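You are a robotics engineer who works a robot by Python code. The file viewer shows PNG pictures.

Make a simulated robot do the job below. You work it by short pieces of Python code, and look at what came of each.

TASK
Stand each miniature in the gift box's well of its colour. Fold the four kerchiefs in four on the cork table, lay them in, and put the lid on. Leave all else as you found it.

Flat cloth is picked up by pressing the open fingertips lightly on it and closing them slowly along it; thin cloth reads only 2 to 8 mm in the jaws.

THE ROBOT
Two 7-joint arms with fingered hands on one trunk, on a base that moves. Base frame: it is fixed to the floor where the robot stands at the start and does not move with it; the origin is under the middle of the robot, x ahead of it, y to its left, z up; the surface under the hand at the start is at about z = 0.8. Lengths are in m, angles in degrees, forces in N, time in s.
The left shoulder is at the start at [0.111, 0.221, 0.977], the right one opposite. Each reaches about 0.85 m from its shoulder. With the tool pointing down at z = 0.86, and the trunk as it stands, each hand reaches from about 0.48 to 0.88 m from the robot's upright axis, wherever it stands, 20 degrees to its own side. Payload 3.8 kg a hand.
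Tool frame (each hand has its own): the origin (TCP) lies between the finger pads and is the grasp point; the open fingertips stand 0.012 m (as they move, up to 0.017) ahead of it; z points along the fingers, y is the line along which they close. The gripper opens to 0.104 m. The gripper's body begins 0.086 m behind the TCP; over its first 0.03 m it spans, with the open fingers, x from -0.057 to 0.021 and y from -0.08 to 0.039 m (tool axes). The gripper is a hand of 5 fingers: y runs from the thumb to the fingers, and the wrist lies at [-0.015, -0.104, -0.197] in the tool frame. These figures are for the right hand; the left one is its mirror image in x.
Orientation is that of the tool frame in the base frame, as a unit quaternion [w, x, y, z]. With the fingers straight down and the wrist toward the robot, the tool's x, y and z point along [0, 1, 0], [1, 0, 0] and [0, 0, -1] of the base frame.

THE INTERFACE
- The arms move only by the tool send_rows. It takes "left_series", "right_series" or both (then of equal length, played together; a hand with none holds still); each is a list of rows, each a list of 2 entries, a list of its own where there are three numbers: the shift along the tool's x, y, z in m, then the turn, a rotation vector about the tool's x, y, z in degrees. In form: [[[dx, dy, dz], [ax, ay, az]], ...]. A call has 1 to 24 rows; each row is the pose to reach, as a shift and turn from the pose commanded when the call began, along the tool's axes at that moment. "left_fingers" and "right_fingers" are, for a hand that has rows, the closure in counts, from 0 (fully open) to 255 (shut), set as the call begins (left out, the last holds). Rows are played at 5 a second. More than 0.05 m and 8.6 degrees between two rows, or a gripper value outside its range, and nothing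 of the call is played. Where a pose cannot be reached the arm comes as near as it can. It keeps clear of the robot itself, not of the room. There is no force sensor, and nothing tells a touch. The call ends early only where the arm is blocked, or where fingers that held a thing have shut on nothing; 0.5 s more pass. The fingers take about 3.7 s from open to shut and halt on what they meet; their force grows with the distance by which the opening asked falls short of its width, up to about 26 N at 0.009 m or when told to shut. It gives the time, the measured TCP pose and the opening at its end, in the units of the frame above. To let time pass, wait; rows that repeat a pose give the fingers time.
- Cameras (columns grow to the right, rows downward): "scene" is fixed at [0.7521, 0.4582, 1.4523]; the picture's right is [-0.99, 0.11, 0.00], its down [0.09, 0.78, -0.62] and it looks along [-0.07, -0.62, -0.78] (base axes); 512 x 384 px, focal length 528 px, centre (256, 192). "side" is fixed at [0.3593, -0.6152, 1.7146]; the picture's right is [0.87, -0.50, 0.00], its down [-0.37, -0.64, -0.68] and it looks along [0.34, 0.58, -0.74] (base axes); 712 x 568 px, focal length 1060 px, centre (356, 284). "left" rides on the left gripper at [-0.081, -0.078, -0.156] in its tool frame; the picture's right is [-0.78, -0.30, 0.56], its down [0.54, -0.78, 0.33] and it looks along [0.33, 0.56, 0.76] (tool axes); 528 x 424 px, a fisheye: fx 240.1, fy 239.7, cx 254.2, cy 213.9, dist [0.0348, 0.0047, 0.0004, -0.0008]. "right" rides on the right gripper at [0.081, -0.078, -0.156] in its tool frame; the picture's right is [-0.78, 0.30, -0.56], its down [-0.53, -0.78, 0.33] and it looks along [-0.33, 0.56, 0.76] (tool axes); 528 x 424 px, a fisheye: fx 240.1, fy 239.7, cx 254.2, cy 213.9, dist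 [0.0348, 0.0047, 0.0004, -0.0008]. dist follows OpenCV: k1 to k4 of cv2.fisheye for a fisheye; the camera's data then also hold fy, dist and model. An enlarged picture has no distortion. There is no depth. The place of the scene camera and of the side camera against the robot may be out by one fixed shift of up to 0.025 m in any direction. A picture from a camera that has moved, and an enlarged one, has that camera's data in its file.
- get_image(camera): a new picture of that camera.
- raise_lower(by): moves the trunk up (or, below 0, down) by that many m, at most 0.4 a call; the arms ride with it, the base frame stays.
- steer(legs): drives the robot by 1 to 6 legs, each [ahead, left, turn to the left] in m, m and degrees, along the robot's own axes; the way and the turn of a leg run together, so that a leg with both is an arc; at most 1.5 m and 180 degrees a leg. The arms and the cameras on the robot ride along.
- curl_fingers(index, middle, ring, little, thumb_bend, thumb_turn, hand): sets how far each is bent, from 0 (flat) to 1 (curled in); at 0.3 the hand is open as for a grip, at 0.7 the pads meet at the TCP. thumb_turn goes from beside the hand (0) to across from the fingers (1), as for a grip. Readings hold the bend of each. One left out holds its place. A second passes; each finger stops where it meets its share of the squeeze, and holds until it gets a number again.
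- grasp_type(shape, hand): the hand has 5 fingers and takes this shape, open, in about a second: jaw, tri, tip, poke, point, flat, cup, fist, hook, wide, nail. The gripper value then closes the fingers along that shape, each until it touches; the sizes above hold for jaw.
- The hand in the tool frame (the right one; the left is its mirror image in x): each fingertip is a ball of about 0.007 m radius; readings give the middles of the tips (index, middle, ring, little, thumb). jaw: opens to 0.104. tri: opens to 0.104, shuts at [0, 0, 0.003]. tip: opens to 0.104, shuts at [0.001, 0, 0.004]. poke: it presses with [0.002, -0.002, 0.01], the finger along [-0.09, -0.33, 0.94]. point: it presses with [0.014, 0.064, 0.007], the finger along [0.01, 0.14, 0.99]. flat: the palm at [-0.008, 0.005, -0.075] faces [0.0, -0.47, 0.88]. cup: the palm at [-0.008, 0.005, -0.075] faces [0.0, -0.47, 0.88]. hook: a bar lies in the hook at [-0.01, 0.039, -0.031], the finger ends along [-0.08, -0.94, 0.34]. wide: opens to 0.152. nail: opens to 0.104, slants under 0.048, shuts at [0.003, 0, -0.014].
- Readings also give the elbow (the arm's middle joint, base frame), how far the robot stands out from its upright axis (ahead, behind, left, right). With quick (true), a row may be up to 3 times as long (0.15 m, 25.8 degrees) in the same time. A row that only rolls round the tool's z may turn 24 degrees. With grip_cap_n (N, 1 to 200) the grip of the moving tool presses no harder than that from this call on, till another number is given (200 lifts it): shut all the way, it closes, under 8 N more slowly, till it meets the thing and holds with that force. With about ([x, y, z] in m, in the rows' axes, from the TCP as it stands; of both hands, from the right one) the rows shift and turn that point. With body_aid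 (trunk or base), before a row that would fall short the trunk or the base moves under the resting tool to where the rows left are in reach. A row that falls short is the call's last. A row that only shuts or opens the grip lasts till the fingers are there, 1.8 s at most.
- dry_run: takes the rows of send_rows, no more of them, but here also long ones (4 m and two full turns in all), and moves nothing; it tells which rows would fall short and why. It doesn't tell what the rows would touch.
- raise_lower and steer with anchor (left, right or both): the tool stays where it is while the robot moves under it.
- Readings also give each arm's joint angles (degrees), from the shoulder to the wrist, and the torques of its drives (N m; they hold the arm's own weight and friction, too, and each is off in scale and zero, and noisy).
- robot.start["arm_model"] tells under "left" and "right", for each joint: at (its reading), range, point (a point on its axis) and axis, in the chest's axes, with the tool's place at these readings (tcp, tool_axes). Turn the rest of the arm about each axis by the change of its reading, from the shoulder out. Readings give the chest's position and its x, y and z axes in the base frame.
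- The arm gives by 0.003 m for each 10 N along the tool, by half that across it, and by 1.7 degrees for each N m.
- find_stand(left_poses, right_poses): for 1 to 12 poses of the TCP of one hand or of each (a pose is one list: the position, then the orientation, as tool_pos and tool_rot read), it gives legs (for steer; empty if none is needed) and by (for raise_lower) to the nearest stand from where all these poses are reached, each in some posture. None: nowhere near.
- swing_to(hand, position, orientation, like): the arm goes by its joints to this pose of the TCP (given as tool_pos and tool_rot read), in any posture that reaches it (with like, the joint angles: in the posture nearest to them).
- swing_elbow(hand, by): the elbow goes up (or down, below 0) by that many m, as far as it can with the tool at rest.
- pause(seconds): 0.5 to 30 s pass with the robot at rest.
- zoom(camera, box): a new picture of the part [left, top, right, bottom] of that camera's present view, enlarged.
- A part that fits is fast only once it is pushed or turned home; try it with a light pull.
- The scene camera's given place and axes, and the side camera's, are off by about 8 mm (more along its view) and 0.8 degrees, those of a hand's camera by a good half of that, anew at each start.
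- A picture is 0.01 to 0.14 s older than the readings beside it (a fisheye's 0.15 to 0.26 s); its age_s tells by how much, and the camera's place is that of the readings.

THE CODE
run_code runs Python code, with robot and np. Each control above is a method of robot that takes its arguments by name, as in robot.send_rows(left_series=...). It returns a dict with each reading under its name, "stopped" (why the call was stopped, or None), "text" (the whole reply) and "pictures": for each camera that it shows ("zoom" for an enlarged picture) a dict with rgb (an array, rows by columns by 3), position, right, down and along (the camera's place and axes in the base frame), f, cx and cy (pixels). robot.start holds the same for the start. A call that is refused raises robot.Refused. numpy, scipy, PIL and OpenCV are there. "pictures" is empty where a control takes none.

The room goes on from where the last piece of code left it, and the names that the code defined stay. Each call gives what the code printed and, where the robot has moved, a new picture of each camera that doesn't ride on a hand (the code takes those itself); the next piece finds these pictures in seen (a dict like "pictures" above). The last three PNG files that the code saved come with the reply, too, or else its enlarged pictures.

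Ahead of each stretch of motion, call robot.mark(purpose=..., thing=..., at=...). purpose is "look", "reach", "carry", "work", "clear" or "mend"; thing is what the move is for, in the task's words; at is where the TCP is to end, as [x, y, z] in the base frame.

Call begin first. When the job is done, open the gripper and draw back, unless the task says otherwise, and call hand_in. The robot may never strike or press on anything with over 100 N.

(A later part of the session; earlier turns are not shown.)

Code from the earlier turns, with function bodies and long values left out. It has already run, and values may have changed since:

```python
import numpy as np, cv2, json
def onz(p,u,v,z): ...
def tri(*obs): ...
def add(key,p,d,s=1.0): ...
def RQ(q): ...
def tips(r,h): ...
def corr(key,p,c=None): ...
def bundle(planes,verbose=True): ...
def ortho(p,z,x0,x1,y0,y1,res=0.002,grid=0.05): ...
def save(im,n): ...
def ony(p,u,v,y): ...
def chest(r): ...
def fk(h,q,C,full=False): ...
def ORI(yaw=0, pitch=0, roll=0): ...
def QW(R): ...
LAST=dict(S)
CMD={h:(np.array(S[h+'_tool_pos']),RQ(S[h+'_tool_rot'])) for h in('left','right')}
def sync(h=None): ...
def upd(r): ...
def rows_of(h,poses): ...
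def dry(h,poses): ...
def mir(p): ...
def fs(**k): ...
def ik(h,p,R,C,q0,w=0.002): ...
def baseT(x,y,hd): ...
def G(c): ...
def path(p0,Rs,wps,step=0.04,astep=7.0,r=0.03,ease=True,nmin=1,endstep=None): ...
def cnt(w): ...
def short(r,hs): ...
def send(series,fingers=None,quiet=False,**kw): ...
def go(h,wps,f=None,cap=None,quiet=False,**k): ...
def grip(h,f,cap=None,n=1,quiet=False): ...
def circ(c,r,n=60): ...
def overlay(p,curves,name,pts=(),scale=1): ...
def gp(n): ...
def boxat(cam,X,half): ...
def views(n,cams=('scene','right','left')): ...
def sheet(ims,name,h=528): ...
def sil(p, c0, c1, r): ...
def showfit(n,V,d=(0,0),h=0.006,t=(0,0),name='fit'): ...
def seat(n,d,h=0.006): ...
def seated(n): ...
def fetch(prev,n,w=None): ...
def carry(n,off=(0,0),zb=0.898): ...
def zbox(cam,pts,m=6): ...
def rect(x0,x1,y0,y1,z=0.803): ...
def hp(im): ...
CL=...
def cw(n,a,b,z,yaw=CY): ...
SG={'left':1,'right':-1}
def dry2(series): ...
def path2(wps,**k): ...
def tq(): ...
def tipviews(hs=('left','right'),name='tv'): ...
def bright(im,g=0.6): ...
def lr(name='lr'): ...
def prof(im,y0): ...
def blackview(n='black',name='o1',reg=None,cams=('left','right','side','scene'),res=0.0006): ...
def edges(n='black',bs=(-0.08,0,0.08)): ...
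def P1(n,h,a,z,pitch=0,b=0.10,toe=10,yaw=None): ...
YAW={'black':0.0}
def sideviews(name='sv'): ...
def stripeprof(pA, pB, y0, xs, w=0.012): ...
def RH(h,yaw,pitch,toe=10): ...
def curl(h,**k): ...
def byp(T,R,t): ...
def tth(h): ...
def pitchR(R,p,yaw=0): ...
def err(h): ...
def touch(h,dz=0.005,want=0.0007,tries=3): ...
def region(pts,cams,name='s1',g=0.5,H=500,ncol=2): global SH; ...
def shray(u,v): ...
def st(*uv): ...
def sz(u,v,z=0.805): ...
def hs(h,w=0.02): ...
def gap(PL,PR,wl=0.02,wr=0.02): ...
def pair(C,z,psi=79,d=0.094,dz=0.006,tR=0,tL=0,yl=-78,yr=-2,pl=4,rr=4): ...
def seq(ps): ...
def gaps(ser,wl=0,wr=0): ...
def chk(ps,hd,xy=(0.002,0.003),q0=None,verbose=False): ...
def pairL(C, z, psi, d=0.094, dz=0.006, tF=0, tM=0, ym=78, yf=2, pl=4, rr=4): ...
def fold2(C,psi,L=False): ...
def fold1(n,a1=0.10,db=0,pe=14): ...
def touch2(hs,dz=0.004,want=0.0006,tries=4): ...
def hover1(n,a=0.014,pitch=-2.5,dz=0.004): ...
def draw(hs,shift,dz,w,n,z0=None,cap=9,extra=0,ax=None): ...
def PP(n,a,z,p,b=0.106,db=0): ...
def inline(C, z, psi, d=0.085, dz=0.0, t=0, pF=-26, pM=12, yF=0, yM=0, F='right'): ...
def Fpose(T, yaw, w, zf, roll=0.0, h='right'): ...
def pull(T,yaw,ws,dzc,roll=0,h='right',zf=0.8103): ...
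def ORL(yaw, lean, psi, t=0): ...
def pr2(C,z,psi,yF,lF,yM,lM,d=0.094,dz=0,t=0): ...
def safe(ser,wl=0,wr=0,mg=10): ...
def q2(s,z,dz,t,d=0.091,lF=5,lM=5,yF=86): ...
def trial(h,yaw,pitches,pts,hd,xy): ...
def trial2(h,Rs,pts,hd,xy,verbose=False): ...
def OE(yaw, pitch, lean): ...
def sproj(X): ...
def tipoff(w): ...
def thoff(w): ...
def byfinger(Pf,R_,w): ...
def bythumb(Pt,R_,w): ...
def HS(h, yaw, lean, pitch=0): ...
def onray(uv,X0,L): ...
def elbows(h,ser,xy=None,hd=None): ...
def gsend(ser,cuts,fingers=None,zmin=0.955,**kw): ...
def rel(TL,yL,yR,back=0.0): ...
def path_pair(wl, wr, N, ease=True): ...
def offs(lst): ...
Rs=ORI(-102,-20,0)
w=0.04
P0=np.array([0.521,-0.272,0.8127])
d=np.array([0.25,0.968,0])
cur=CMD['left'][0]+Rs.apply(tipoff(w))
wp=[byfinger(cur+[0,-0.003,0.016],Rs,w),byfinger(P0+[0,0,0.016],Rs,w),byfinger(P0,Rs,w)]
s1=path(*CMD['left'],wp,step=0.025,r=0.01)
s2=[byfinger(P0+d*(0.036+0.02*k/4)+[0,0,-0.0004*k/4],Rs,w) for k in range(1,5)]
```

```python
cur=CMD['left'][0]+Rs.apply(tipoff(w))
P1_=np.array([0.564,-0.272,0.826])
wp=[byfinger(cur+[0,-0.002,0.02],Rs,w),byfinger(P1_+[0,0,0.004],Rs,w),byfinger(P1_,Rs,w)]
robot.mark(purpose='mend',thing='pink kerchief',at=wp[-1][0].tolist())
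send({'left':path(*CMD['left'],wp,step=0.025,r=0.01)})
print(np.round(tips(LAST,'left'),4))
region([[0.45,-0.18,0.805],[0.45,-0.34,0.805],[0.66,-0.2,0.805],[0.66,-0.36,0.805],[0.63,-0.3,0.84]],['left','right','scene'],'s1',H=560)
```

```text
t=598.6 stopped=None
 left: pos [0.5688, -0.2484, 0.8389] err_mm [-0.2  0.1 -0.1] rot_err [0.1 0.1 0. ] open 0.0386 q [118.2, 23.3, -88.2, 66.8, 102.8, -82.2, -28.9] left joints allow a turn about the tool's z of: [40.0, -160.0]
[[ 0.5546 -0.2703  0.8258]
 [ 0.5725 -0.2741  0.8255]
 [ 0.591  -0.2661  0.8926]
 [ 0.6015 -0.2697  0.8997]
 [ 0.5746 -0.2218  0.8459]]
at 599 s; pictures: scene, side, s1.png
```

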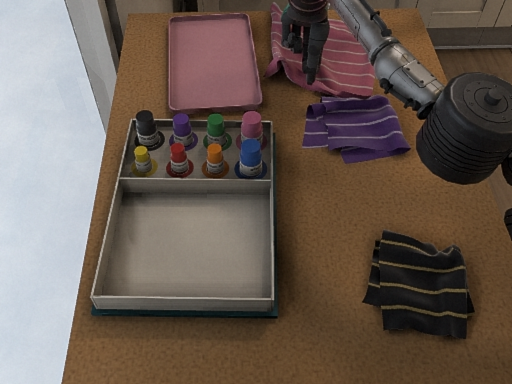

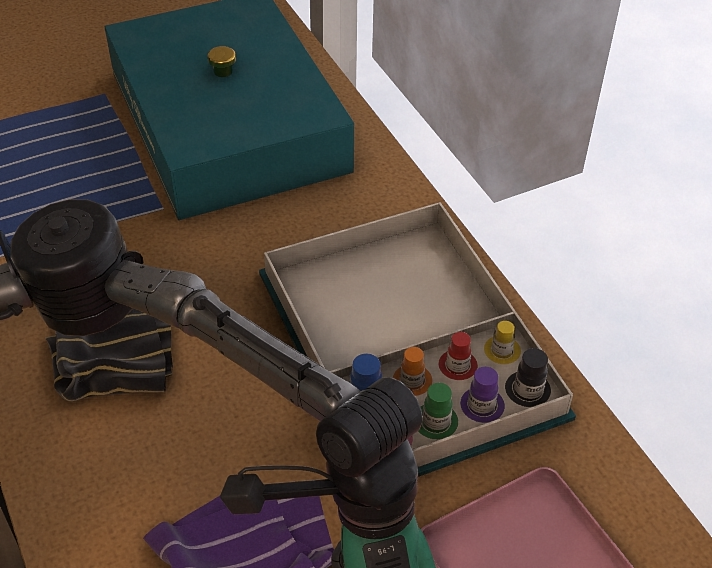

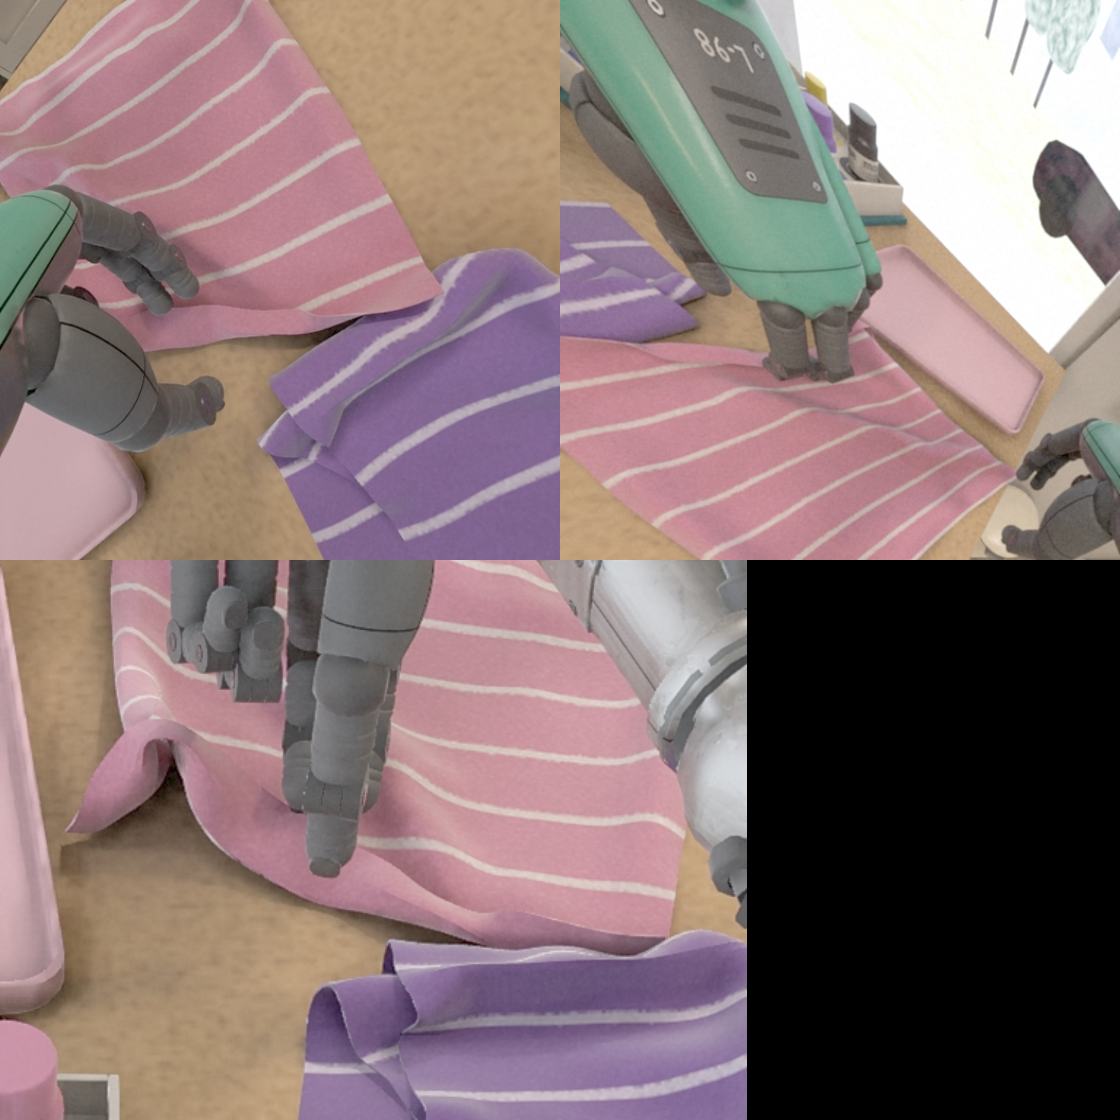

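```python
d=np.array([0.33,0.944,0])
pts=[P1_*[1,1,0]+d*s+[0,0,z] for s,z in [(0.004,0.8195),(0.013,0.8165),(0.023,0.8155),(0.033,0.815),(0.043,0.8145),(0.051,0.814),(0.056,0.814)]]
robot.mark(purpose='mend',thing='pink kerchief',at=byfinger(pts[-1],Rs,w)[0].tolist())
send({'left':[byfinger(p,Rs,w) for p in pts]})
print(np.round(tips(LAST,'left'),4))
region([[0.45,-0.18,0.805],[0.45,-0.34,0.805],[0.66,-0.2,0.805],[0.66,-0.36,0.805],[0.63,-0.3,0.84]],['left','right','scene'],'s1',H=560)
```

```text
t=600.3 stopped=None
 left: pos [0.5874, -0.1956, 0.8266] err_mm [-0.1  0.1 -0.4] rot_err [-0.1  0.   0. ] open 0.0386 q [117.2, 33.0, -88.8, 74.4, 102.9, -81.4, -31.2] left joints allow a turn about the tool's z of: [50.0, -170.0]
[[ 0.5732 -0.2175  0.8135]
 [ 0.5911 -0.2214  0.8133]
 [ 0.6095 -0.2131  0.8803]
 [ 0.62   -0.2167  0.8875]
 [ 0.5932 -0.1689  0.8335]]
at 600 s; pictures: scene, side, s1.png
```

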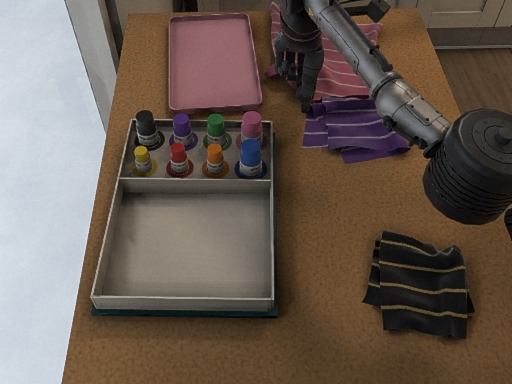

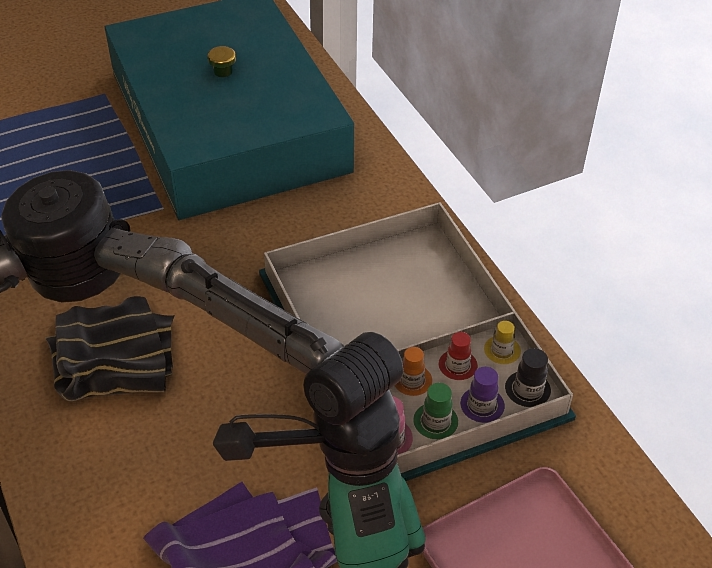

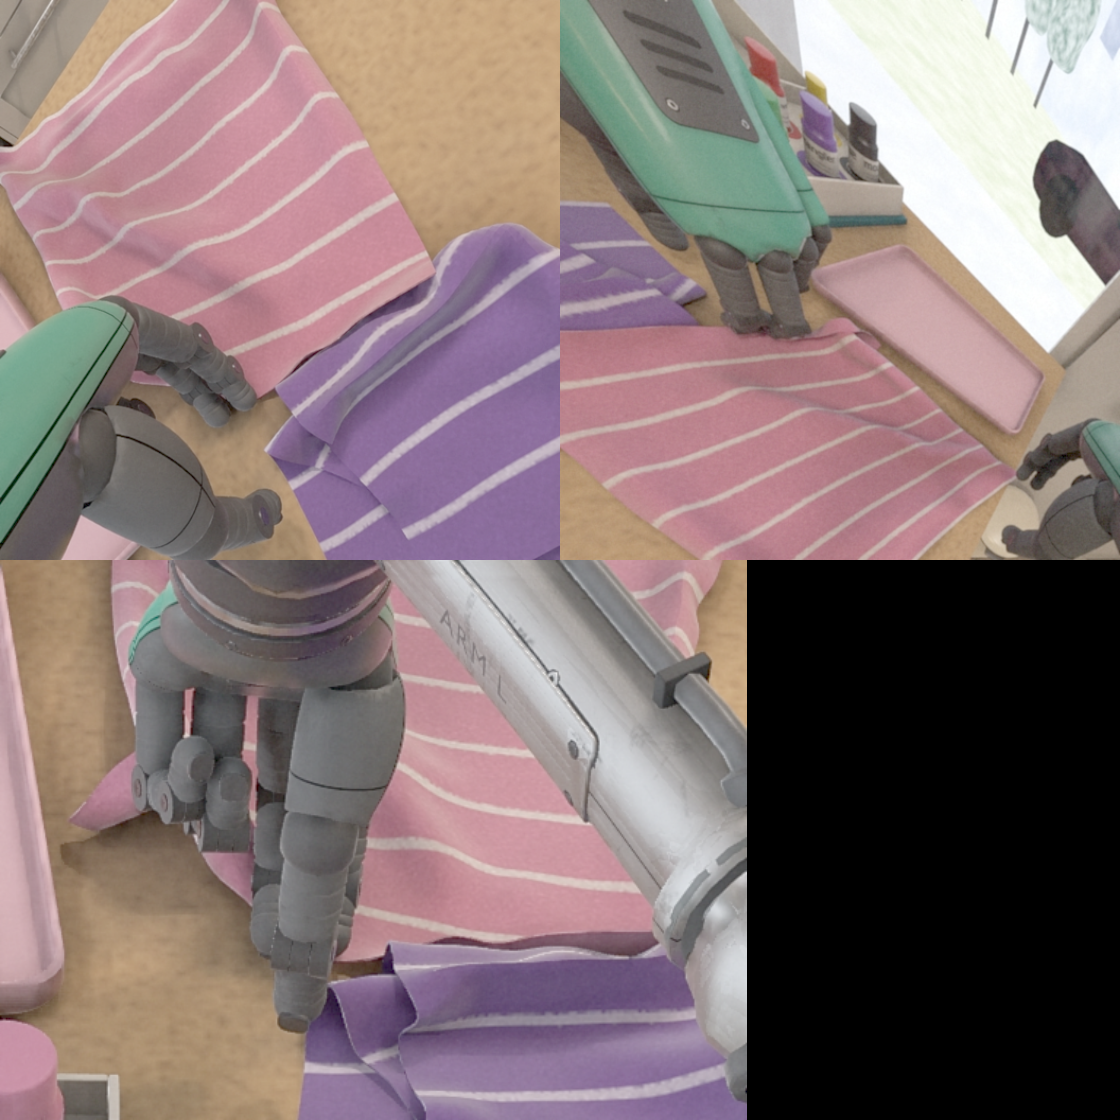

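```python
YAW['pink']=-19.0;CL['pink']=(0.549,-0.331)
H={'left':(np.array([0.572,-0.228,0.875]),ORI(-19-12,-2.5,0)),'right':(np.array([0.518,-0.428,0.862]),ORI(-19+10,-2.5,0))}
print(gap(H['left'],H['right'],0.07,0.07))
wl=[(CMD['left'][0]+[-0.005,0,0.035],ORI(-98,-16,0)),H['left']]
ser=path2({'left':wl,'right':[(CMD['right'][0]*0.6+H['right'][0]*0.4,CMD['right'][1]),H['right']]})
print(len(ser['left']),safe(ser,0.07,0.07),elbows('left',ser['left']))
```

```text
(21, 30, 30)
gap 21 ['every row is in reach']
12 True [(np.float64(1.017), -81, 0), (np.float64(1.021), -79, 0), (np.float64(1.023), -76, 0), (np.float64(1.025), -74, 0), (np.float64(1.028), -72, 0), (np.float64(1.031), -71, 0), (np.float64(1.034), -71, 0), (np.float64(1.037), -71, 0), (np.float64(1.04), -72, 0), (np.float64(1.043), -73, 0), (np.float64(1.045), -75, 0), (np.float64(1.047), -76, 0)]
at 600 s; pictures: scene, side
```

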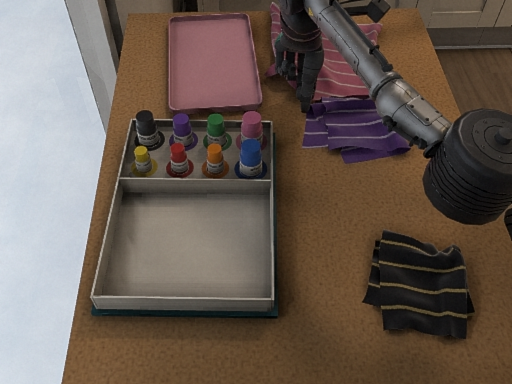

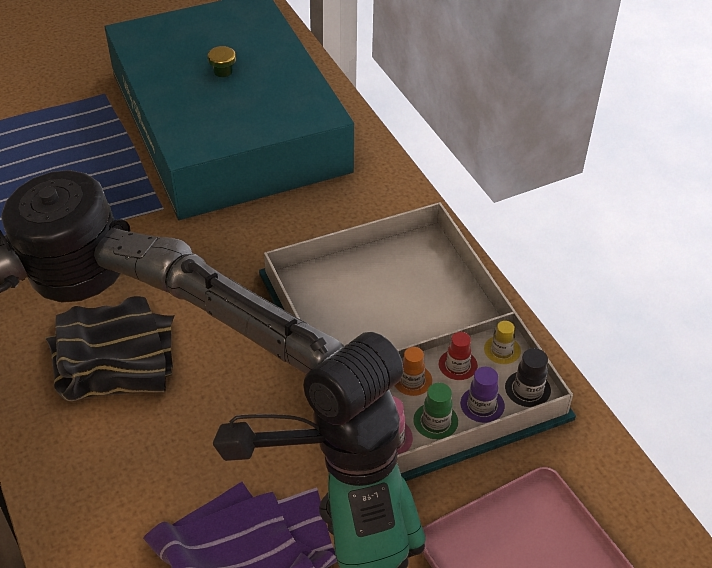

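```python
robot.mark(purpose='reach',thing='pink kerchief',at=H['left'][0].tolist())
send(ser,{'left':cnt(0.06),'right':cnt(0.06)})
blackview('pink','o1',reg=(0.36,0.68,-0.52,-0.16),cams=('left','right','scene'))
region([[0.45,-0.18,0.805],[0.45,-0.34,0.805],[0.66,-0.2,0.805],[0.66,-0.36,0.805],[0.63,-0.3,0.84]],['left','right','scene'],'s1',H=560)
```

```text
t=603.4 stopped=None
 left: pos [0.5722, -0.2282, 0.8754] err_mm [ 0.2 -0.2  0.4] rot_err [ 0.1 -0.2  0.3] open 0.0585 q [127.9, 38.1, -95.2, 98.8, 74.0, -76.0, 61.9]
 right: pos [0.5182, -0.428, 0.8613] err_mm [ 0.2  0.  -0.7] rot_err [-0.   0.1  0.1] open 0.0589 q [112.0, 37.3, -78.1, 85.2, 74.0, -72.2, 28.4] left joints allow a turn about the tool's z of: [130.0, -110.0] right joints allow a turn about the tool's z of: [110.0, -80.0]
at 603 s; pictures: scene, side, o1.png, s1.png
```

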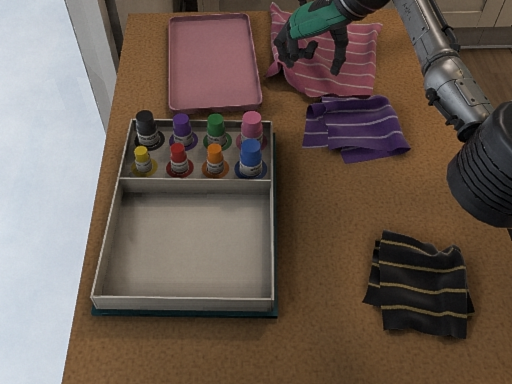

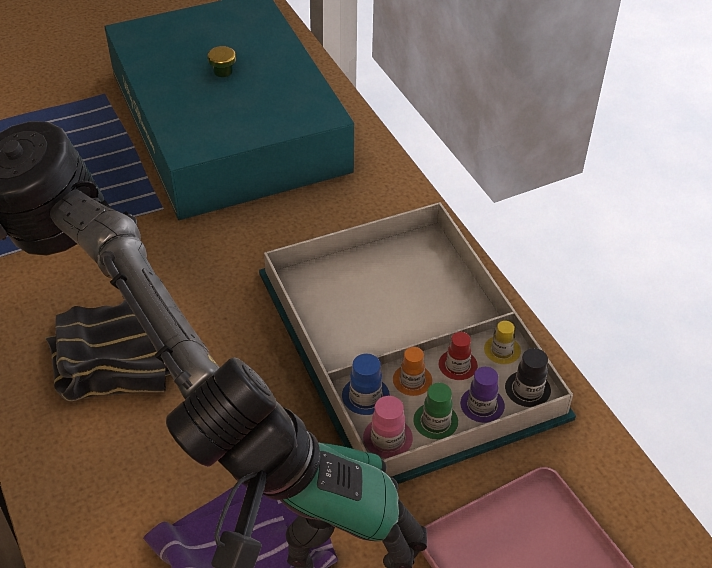

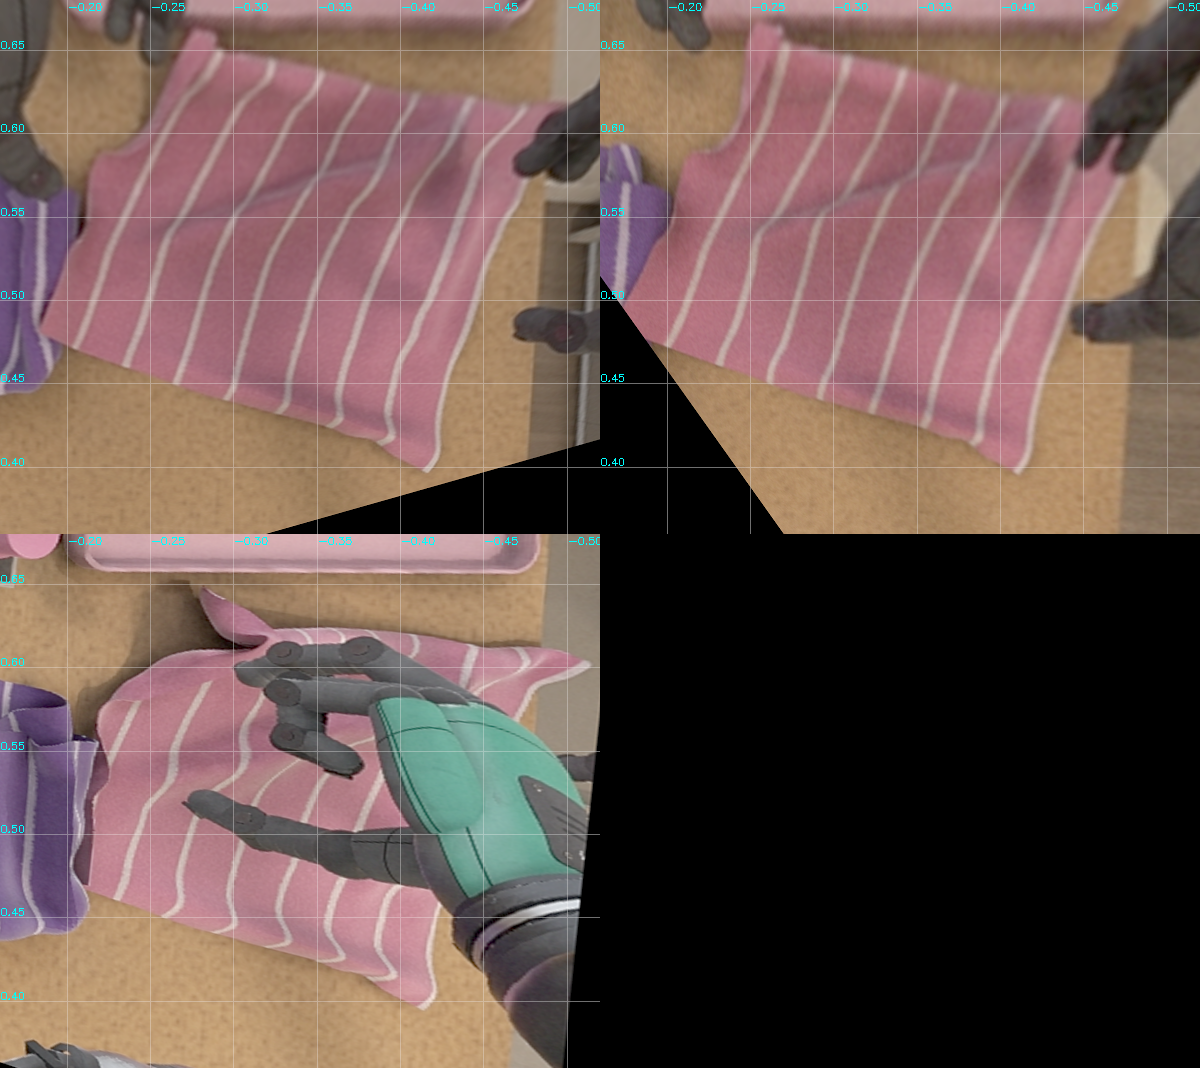

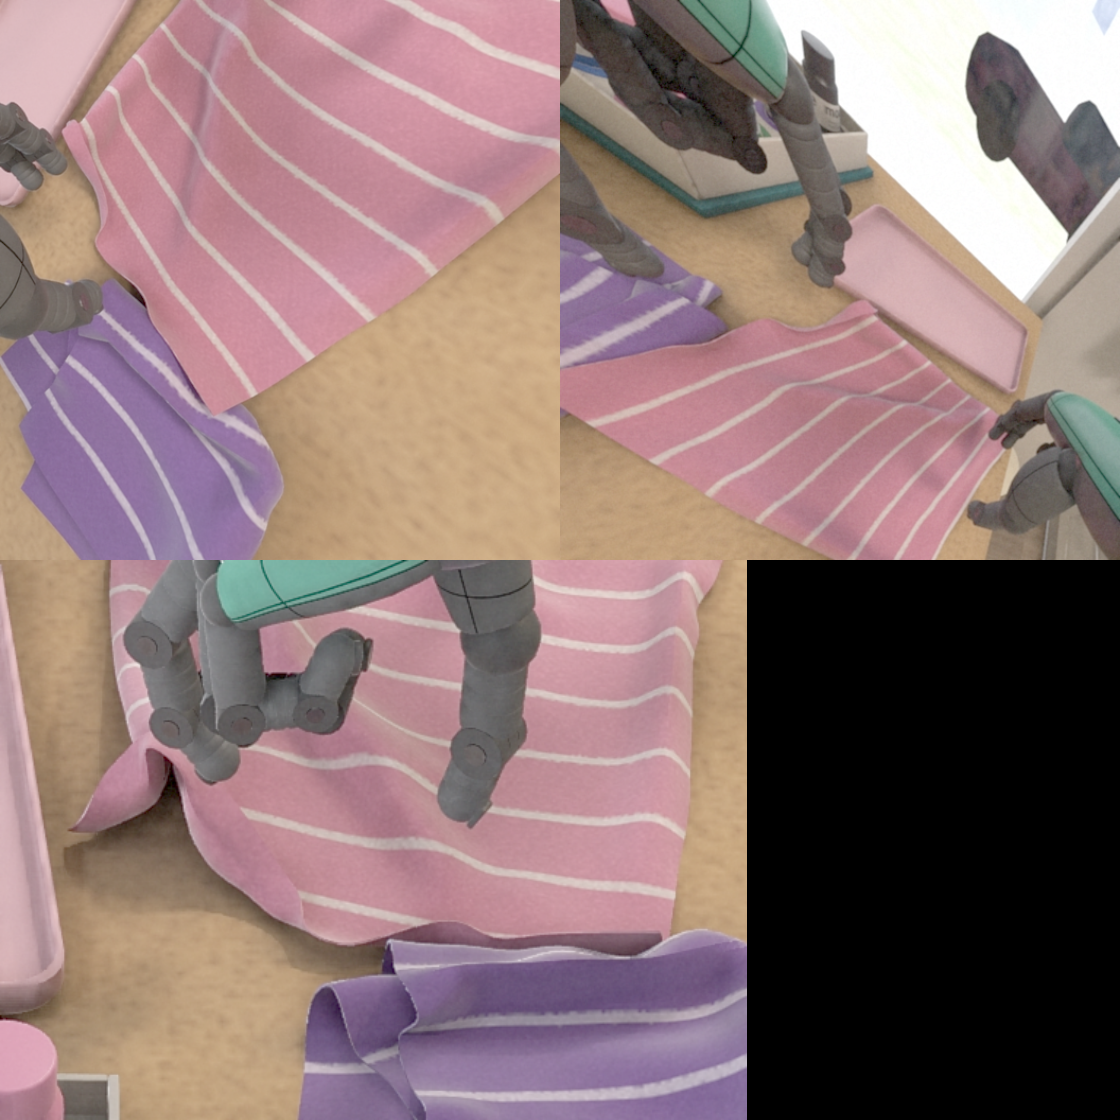

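```python
import linecache
print(draw.__code__.co_filename)
ks=[k for k in linecache.cache.keys() if k.startswith('<') or 'piece' in k or 'cell' in k]
print(len(ks),ks[:3],ks[-3:])
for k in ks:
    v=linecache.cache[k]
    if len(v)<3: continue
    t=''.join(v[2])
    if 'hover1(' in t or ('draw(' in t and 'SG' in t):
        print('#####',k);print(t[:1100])
```

```text
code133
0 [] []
at 603 s; pictures: none, as the robot has not moved
```

```python
ks=[k for k in linecache.cache.keys() if k.startswith('code')]
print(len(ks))
n_=0
for k in ks:
    v=linecache.cache[k]
    if len(v)<3: continue
    t=''.join(v[2])
    if ('hover1(' in t or ('draw(' in t and ('SG' in t or "'left','right'" in t))) and 'linecache' not in t:
        print('#####',k);print(t[:1300]);n_+=1
```

```text
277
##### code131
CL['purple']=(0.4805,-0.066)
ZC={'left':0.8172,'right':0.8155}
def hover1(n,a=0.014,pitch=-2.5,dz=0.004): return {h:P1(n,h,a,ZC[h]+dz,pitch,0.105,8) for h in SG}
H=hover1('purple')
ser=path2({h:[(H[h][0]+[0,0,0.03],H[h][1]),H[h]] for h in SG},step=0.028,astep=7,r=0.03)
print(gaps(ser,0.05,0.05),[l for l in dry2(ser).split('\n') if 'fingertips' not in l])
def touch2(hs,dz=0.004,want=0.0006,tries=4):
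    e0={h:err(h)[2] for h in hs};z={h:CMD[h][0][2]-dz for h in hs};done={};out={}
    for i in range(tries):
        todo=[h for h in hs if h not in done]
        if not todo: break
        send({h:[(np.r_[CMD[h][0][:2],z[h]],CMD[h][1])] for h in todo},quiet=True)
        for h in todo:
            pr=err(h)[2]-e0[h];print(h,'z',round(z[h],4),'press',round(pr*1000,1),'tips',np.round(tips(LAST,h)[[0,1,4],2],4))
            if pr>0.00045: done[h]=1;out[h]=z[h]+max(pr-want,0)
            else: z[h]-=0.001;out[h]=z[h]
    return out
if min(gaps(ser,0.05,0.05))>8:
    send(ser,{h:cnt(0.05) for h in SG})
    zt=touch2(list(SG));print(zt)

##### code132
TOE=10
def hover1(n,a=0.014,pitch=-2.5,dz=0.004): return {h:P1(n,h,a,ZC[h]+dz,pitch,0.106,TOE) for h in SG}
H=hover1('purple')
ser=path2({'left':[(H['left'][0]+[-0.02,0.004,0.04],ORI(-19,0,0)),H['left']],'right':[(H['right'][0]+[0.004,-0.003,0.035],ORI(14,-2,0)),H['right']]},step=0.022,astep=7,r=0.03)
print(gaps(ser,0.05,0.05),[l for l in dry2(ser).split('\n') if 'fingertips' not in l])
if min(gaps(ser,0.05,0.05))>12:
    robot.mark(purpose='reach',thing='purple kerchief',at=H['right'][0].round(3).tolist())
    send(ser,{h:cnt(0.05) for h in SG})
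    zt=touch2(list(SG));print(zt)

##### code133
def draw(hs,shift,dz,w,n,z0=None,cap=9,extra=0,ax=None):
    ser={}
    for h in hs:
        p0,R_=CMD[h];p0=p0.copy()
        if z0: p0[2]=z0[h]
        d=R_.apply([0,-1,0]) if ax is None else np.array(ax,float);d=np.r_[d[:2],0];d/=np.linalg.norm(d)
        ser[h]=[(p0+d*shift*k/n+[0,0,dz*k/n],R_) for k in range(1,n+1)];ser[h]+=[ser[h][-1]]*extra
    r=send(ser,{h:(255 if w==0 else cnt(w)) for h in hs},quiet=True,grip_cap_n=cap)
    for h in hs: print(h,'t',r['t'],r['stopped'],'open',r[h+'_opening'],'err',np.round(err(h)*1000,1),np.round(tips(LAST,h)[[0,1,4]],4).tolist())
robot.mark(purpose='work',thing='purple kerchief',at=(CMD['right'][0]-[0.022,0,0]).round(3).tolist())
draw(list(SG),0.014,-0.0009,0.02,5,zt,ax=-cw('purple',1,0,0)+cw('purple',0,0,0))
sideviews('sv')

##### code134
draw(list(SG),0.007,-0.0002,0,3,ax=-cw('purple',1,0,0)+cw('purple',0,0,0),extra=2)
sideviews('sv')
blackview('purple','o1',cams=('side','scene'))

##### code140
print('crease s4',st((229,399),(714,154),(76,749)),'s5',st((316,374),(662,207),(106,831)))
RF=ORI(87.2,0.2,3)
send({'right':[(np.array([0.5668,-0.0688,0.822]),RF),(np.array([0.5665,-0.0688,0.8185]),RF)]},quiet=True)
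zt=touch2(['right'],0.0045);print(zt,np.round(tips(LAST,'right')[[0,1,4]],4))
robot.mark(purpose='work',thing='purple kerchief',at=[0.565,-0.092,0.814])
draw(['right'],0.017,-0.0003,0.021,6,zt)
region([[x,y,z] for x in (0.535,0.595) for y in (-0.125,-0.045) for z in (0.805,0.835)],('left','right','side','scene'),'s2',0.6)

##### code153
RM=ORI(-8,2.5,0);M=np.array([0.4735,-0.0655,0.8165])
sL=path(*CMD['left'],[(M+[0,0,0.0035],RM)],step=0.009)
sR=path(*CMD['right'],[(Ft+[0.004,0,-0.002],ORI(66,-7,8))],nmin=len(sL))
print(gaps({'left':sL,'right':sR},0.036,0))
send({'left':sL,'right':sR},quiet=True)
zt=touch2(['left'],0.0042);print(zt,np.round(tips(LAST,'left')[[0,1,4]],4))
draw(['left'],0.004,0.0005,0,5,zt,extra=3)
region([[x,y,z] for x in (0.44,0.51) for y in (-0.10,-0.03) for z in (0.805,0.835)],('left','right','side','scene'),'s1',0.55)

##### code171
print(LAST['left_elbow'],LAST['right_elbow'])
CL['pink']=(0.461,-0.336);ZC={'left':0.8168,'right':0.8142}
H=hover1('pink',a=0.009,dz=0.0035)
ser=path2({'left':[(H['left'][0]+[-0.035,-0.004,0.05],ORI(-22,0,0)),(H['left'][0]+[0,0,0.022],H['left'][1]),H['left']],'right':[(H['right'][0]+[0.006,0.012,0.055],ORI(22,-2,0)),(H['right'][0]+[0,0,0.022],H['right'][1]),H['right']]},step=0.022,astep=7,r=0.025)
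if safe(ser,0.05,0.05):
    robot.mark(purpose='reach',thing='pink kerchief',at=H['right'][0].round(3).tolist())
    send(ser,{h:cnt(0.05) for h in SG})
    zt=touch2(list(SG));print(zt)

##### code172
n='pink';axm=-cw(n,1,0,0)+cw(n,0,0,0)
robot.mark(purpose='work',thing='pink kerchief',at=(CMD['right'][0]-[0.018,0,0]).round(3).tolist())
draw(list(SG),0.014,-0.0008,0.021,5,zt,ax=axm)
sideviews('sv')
at 603 s; pictures: none, as the robot has not moved
```

```python
RL=ORI(-32,-2.5,-2);RR=ORI(-6,-2.5,2)
dl=np.array([np.cos(np.radians(-27)),np.sin(np.radians(-27)),0]);dr=np.array([np.cos(np.radians(-20)),np.sin(np.radians(-20)),0])
TL=np.array([0.583,-0.2445,0.8168])+dl*0.007;TR=np.array([0.522,-0.429,0.8142])+dr*0.008
print(gap((TL,RL),(TR,RR),0.04,0.05), 'tipsL',np.round([TL+RL.apply(v) for v in ([-0.006,0.027,0.004],[0.011,0.027,0.004],[0,-0.028,0.0025])],4).tolist(),'tipsR',np.round([TR+RR.apply(v) for v in ([0.006,0.032,0.004],[-0.011,0.032,0.004],[0,-0.033,0.0025])],4).tolist())
wl=[(TL-dl*0.028+[0,-0.003,0.03],RL),(TL-dl*0.018+[0,-0.002,0.008],RL),(TL+[0,0,0.004],RL)]
wr=[(TR+[0,0,0.03],RR),(TR+[0,0,0.012],RR),(TR+[0,0,0.0035],RR)]
ser=path2({'left':wl,'right':wr},step=0.014,r=0.01)
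print(len(ser['left']),safe(ser,0.05,0.05),gaps(ser,0.05,0.05))
```

```text
(22, 30, 30) tipsL [[0.6087, -0.2671, 0.8118], [0.6177, -0.2527, 0.8112], [0.5654, -0.2329, 0.8155]] tipsR [[0.5618, -0.429, 0.809], [0.56, -0.4459, 0.8084], [0.4966, -0.4282, 0.8131]]
gap 22 ['every row is in reach']
7 True [22, 25, 29, 27, 24, 23, 22]
at 603 s; pictures: scene, side
```

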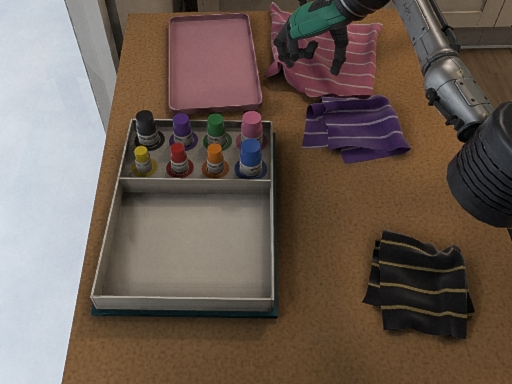

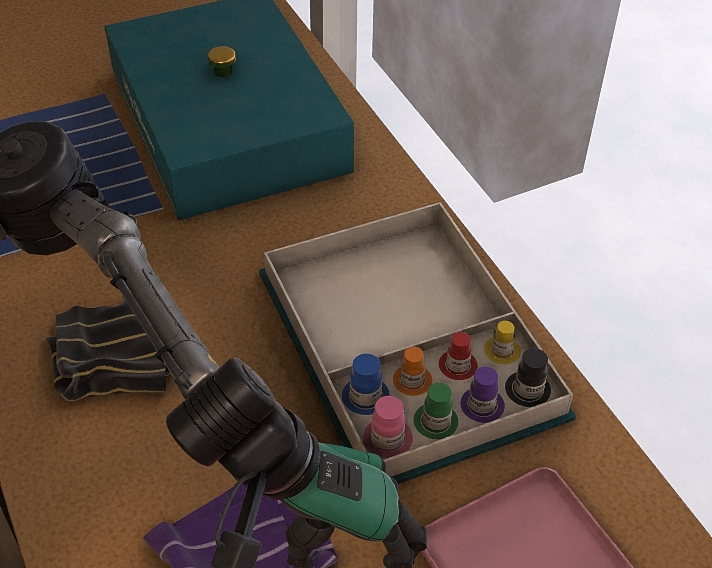

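```python
RL=ORI(-32,-2.5,-0.5);RR=ORI(-9,-2.5,1)
TR=np.array([0.522,-0.4305,0.8142])+dr*0.008
wl=[(TL-dl*0.028+[0,-0.003,0.03],RL),(TL-dl*0.018+[0,-0.002,0.008],RL),(TL+[0,0,0.004],RL)]
wr=[(TR+[0,0,0.03],RR),(TR+[0,0,0.012],RR),(TR+[0,0,0.0035],RR)]
ser=path2({'left':wl,'right':wr},step=0.014,r=0.01)
if safe(ser,0.05,0.05):
    robot.mark(purpose='reach',thing='pink kerchief',at=TR.round(3).tolist())
    send(ser,{'left':cnt(0.04),'right':cnt(0.05)})
    print(np.round(tips(LAST,'left')[[0,1,4]],4),np.round(tips(LAST,'right')[[0,1,4]],4))
    region([[0.52,-0.2,0.805],[0.52,-0.3,0.805],[0.66,-0.22,0.805],[0.66,-0.32,0.805],[0.63,-0.3,0.84]],['left','right','scene'],'s1',H=560)
```

```text
gap 12 ['every row is in reach']
t=605.3 stopped=None
 left: pos [0.5888, -0.2471, 0.8205] err_mm [-0.4  0.6 -0.3] rot_err [-0.  -0.2  0.3] open 0.0394 q [122.6, 35.3, -98.6, 94.4, 69.6, -69.0, 62.1]
 right: pos [0.5298, -0.4334, 0.8161] err_mm [ 0.3 -0.2 -1.6] rot_err [ 0.1 -0.3  0.3] open 0.0499 q [107.7, 36.8, -80.0, 83.0, 72.0, -66.2, 27.8] left joints allow a turn about the tool's z of: [110.0, -110.0] right joints allow a turn about the tool's z of: [110.0, -70.0]
[[ 0.6068 -0.269   0.8156]
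 [ 0.6168 -0.2542  0.8153]
 [ 0.565  -0.2317  0.8182]] [[ 0.5633 -0.4294  0.8108]
 [ 0.5596 -0.4469  0.8111]
 [ 0.4971 -0.4279  0.8144]]
at 605 s; pictures: scene, side, s1.png
```

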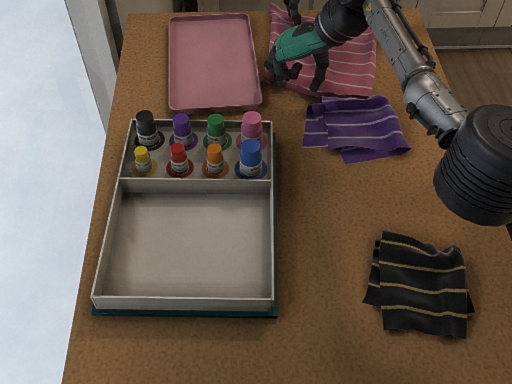

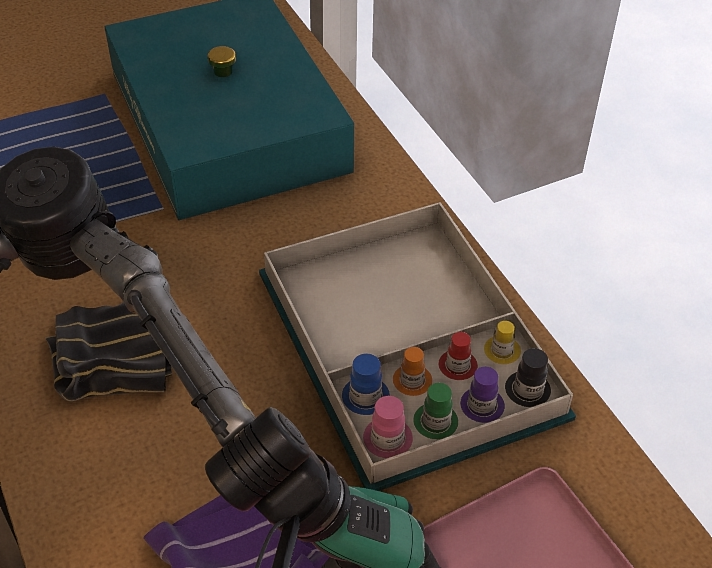

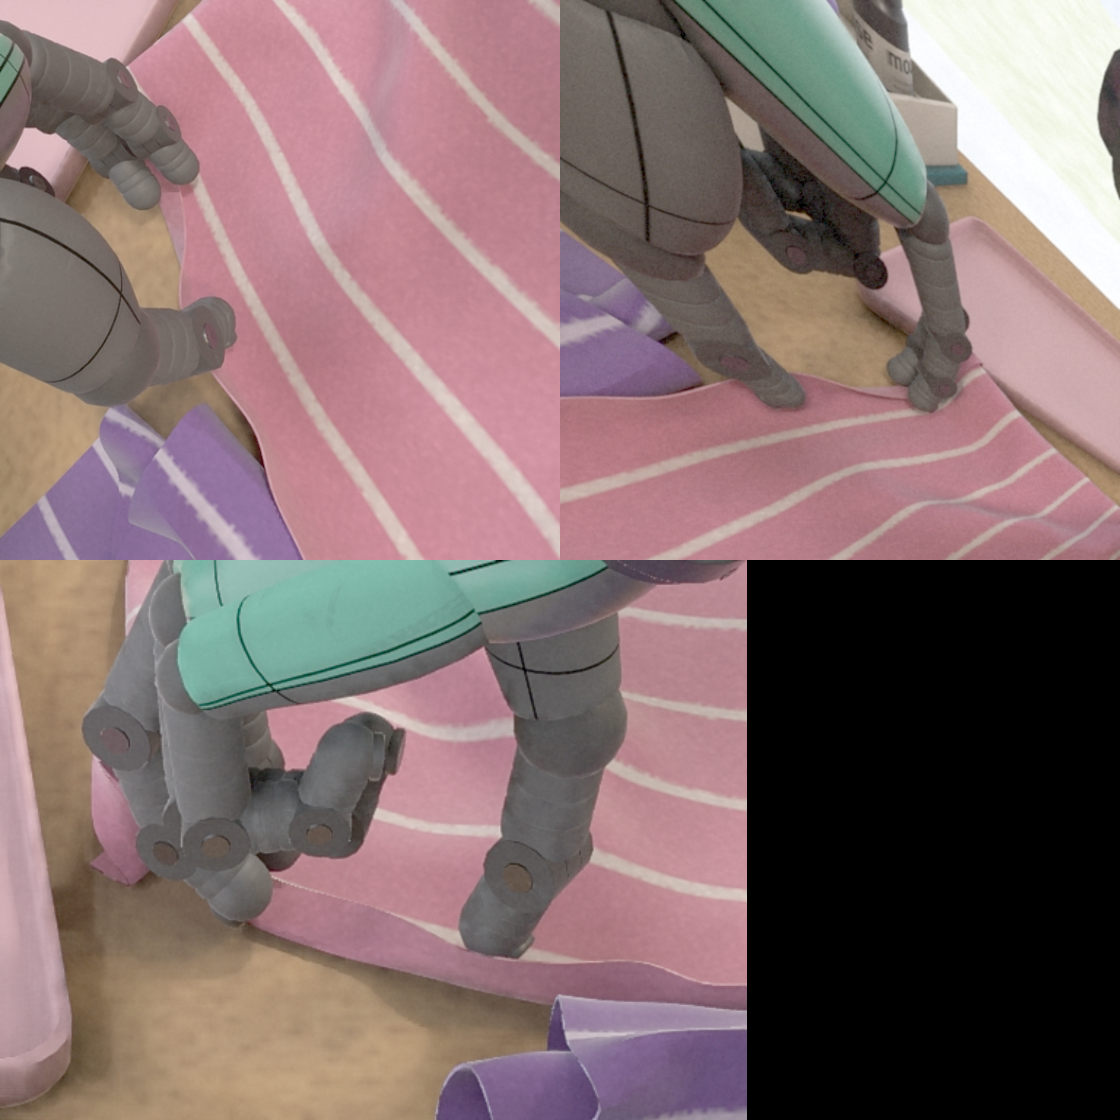

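```python
send({'left':[(TL+[0,-0.001,0.0005],RL)],'right':[(TR+[0,0,0.0012],RR)]},quiet=True)
print(np.round(err('left')*1000,1),np.round(err('right')*1000,1),np.round(tips(LAST,'left')[[0,1,4],2],4),np.round(tips(LAST,'right')[[0,1,4],2],4))
robot.mark(purpose='work',thing='pink kerchief',at=(TR-dr*0.018).round(3).tolist())
ser={'left':[(CMD['left'][0]-dl*0.009*k/5+[0,0,-0.0012*k/5],RL) for k in range(1,6)],'right':[(CMD['right'][0]-dr*0.014*k/5+[0,0,-0.0012*k/5],RR) for k in range(1,6)]}
r=send(ser,{'left':cnt(0.019),'right':cnt(0.021)},quiet=True,grip_cap_n=9)
for h in SG: print(h,r['stopped'],LAST[h+'_opening'],np.round(err(h)*1000,1),np.round(tips(LAST,h)[[0,1,4]],4).tolist())
def two(name='s1',R_=0.04,H=420):
    ims=[]
    for h,cams in (('left',('left','right','scene')),('right',('right','left','scene'))):
        c=CMD[h][0]
        for cam in cams:
            try:
                p=zbox(cam,[[c[0]+a,c[1]+b,z] for a in(-R_,R_) for b in(-R_,R_) for z in (max(0.805,c[2]-0.04),c[2]+0.02)],1);im=bright(p['rgb'],0.55);ims.append(cv2.resize(im,(int(im.shape[1]*H/im.shape[0]),H))[:,:560])
            except Exception as e: ims.append(np.zeros((H,100,3),np.uint8))
    rows=[np.hstack(ims[:3]),np.hstack(ims[3:])];Wm=max(r.shape[1] for r in rows)
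    save(np.vstack([np.pad(r,((0,0),(0,Wm-r.shape[1]),(0,0))) for r in rows]),name)
two()
```

```text
[ 0.1 -0.   0. ] [ 0.7  0.7 -0.3] [0.8124 0.8122 0.815 ] [0.8103 0.8101 0.8134]
left None 0.0187 [-0.  -0.1  0. ] [[0.588, -0.2574, 0.8134], [0.5958, -0.2435, 0.8139], [0.5729, -0.2405, 0.8149]]
right None 0.0164 [ 0.3  0.  -0.7] [[0.529, -0.4222, 0.8091], [0.5282, -0.4389, 0.81], [0.5084, -0.4272, 0.8134]]
at 608 s; pictures: scene, side, s1.png
```

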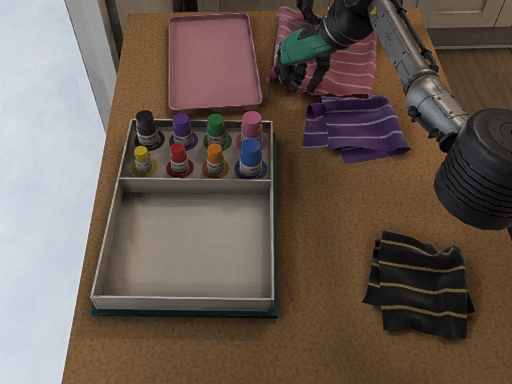

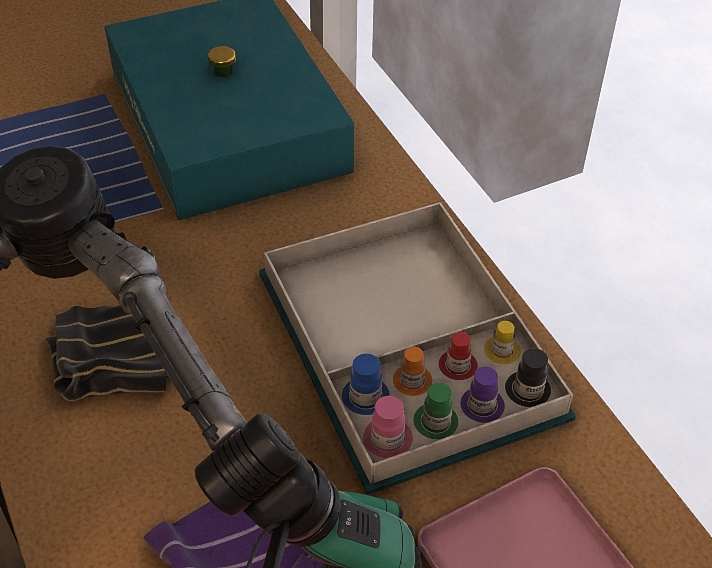

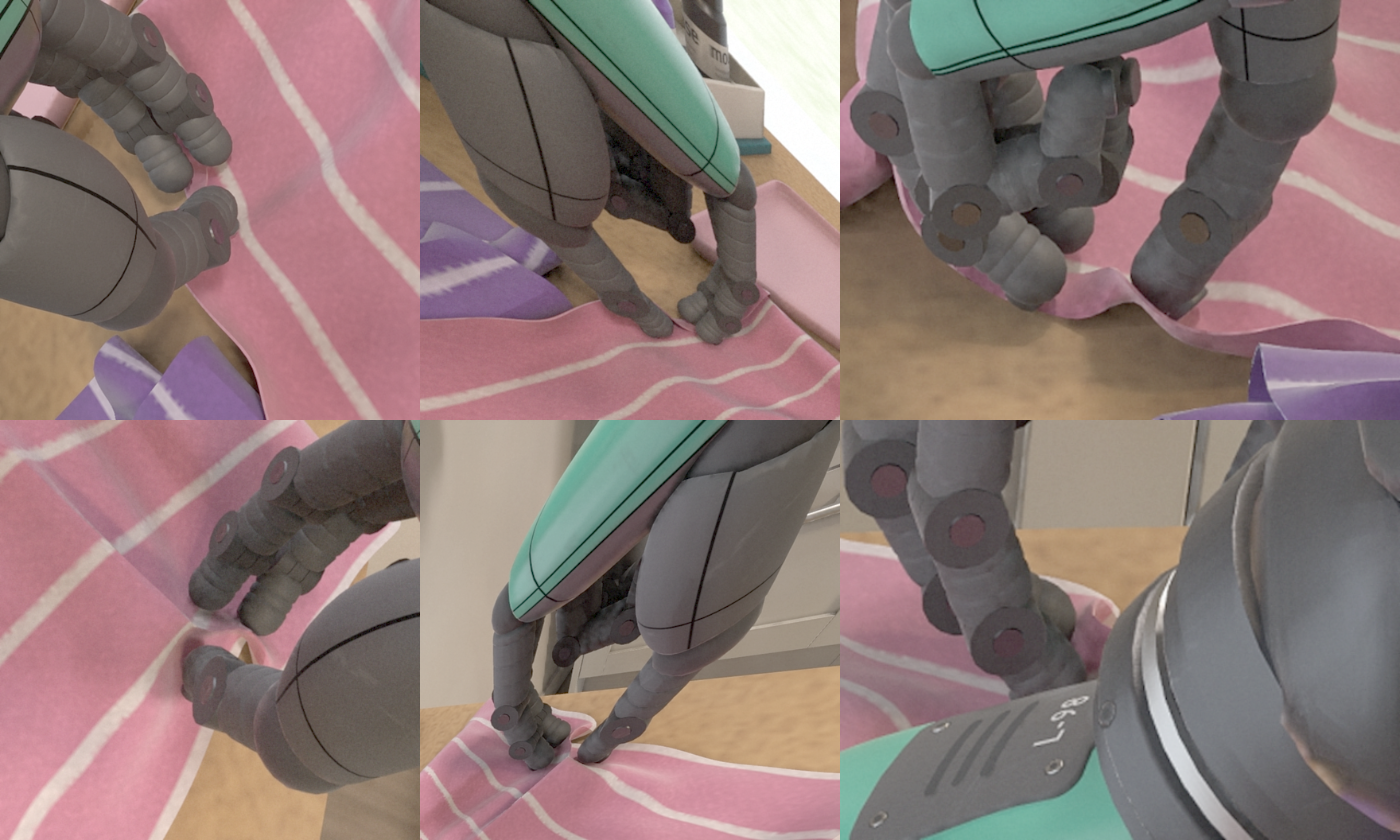

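```python
robot.mark(purpose='mend',thing='pink kerchief',at=TL.round(3).tolist())
TL2=TL+[0,-0.003,0]+dl*0.002
RL=ORI(-33,-2.5,-0.5)
ser={'left':[(CMD['left'][0]+[0,0,0.003],RL),(TL2-dl*0.006+[0,0,0.004],RL),(TL2-dl*0.002+[0,0,0.004],RL),(TL2+[0,0,0.0035],RL),(TL2+[0,0,0.003],RL)]}
print(gaps({'left':ser['left'],'right':[CMD['right']]*5},0.045,0.02))
send(ser,{'left':cnt(0.044)},quiet=True)
zt=touch2(['left'],0.0035);print(zt)
two()
```

```text
[14, 11, 11, 11, 11]
left z 0.8163 press 1.1 tips [0.8122 0.8123 0.8154]
{'left': np.float64(0.8168)}
at 610 s; pictures: scene, side, s1.png
```

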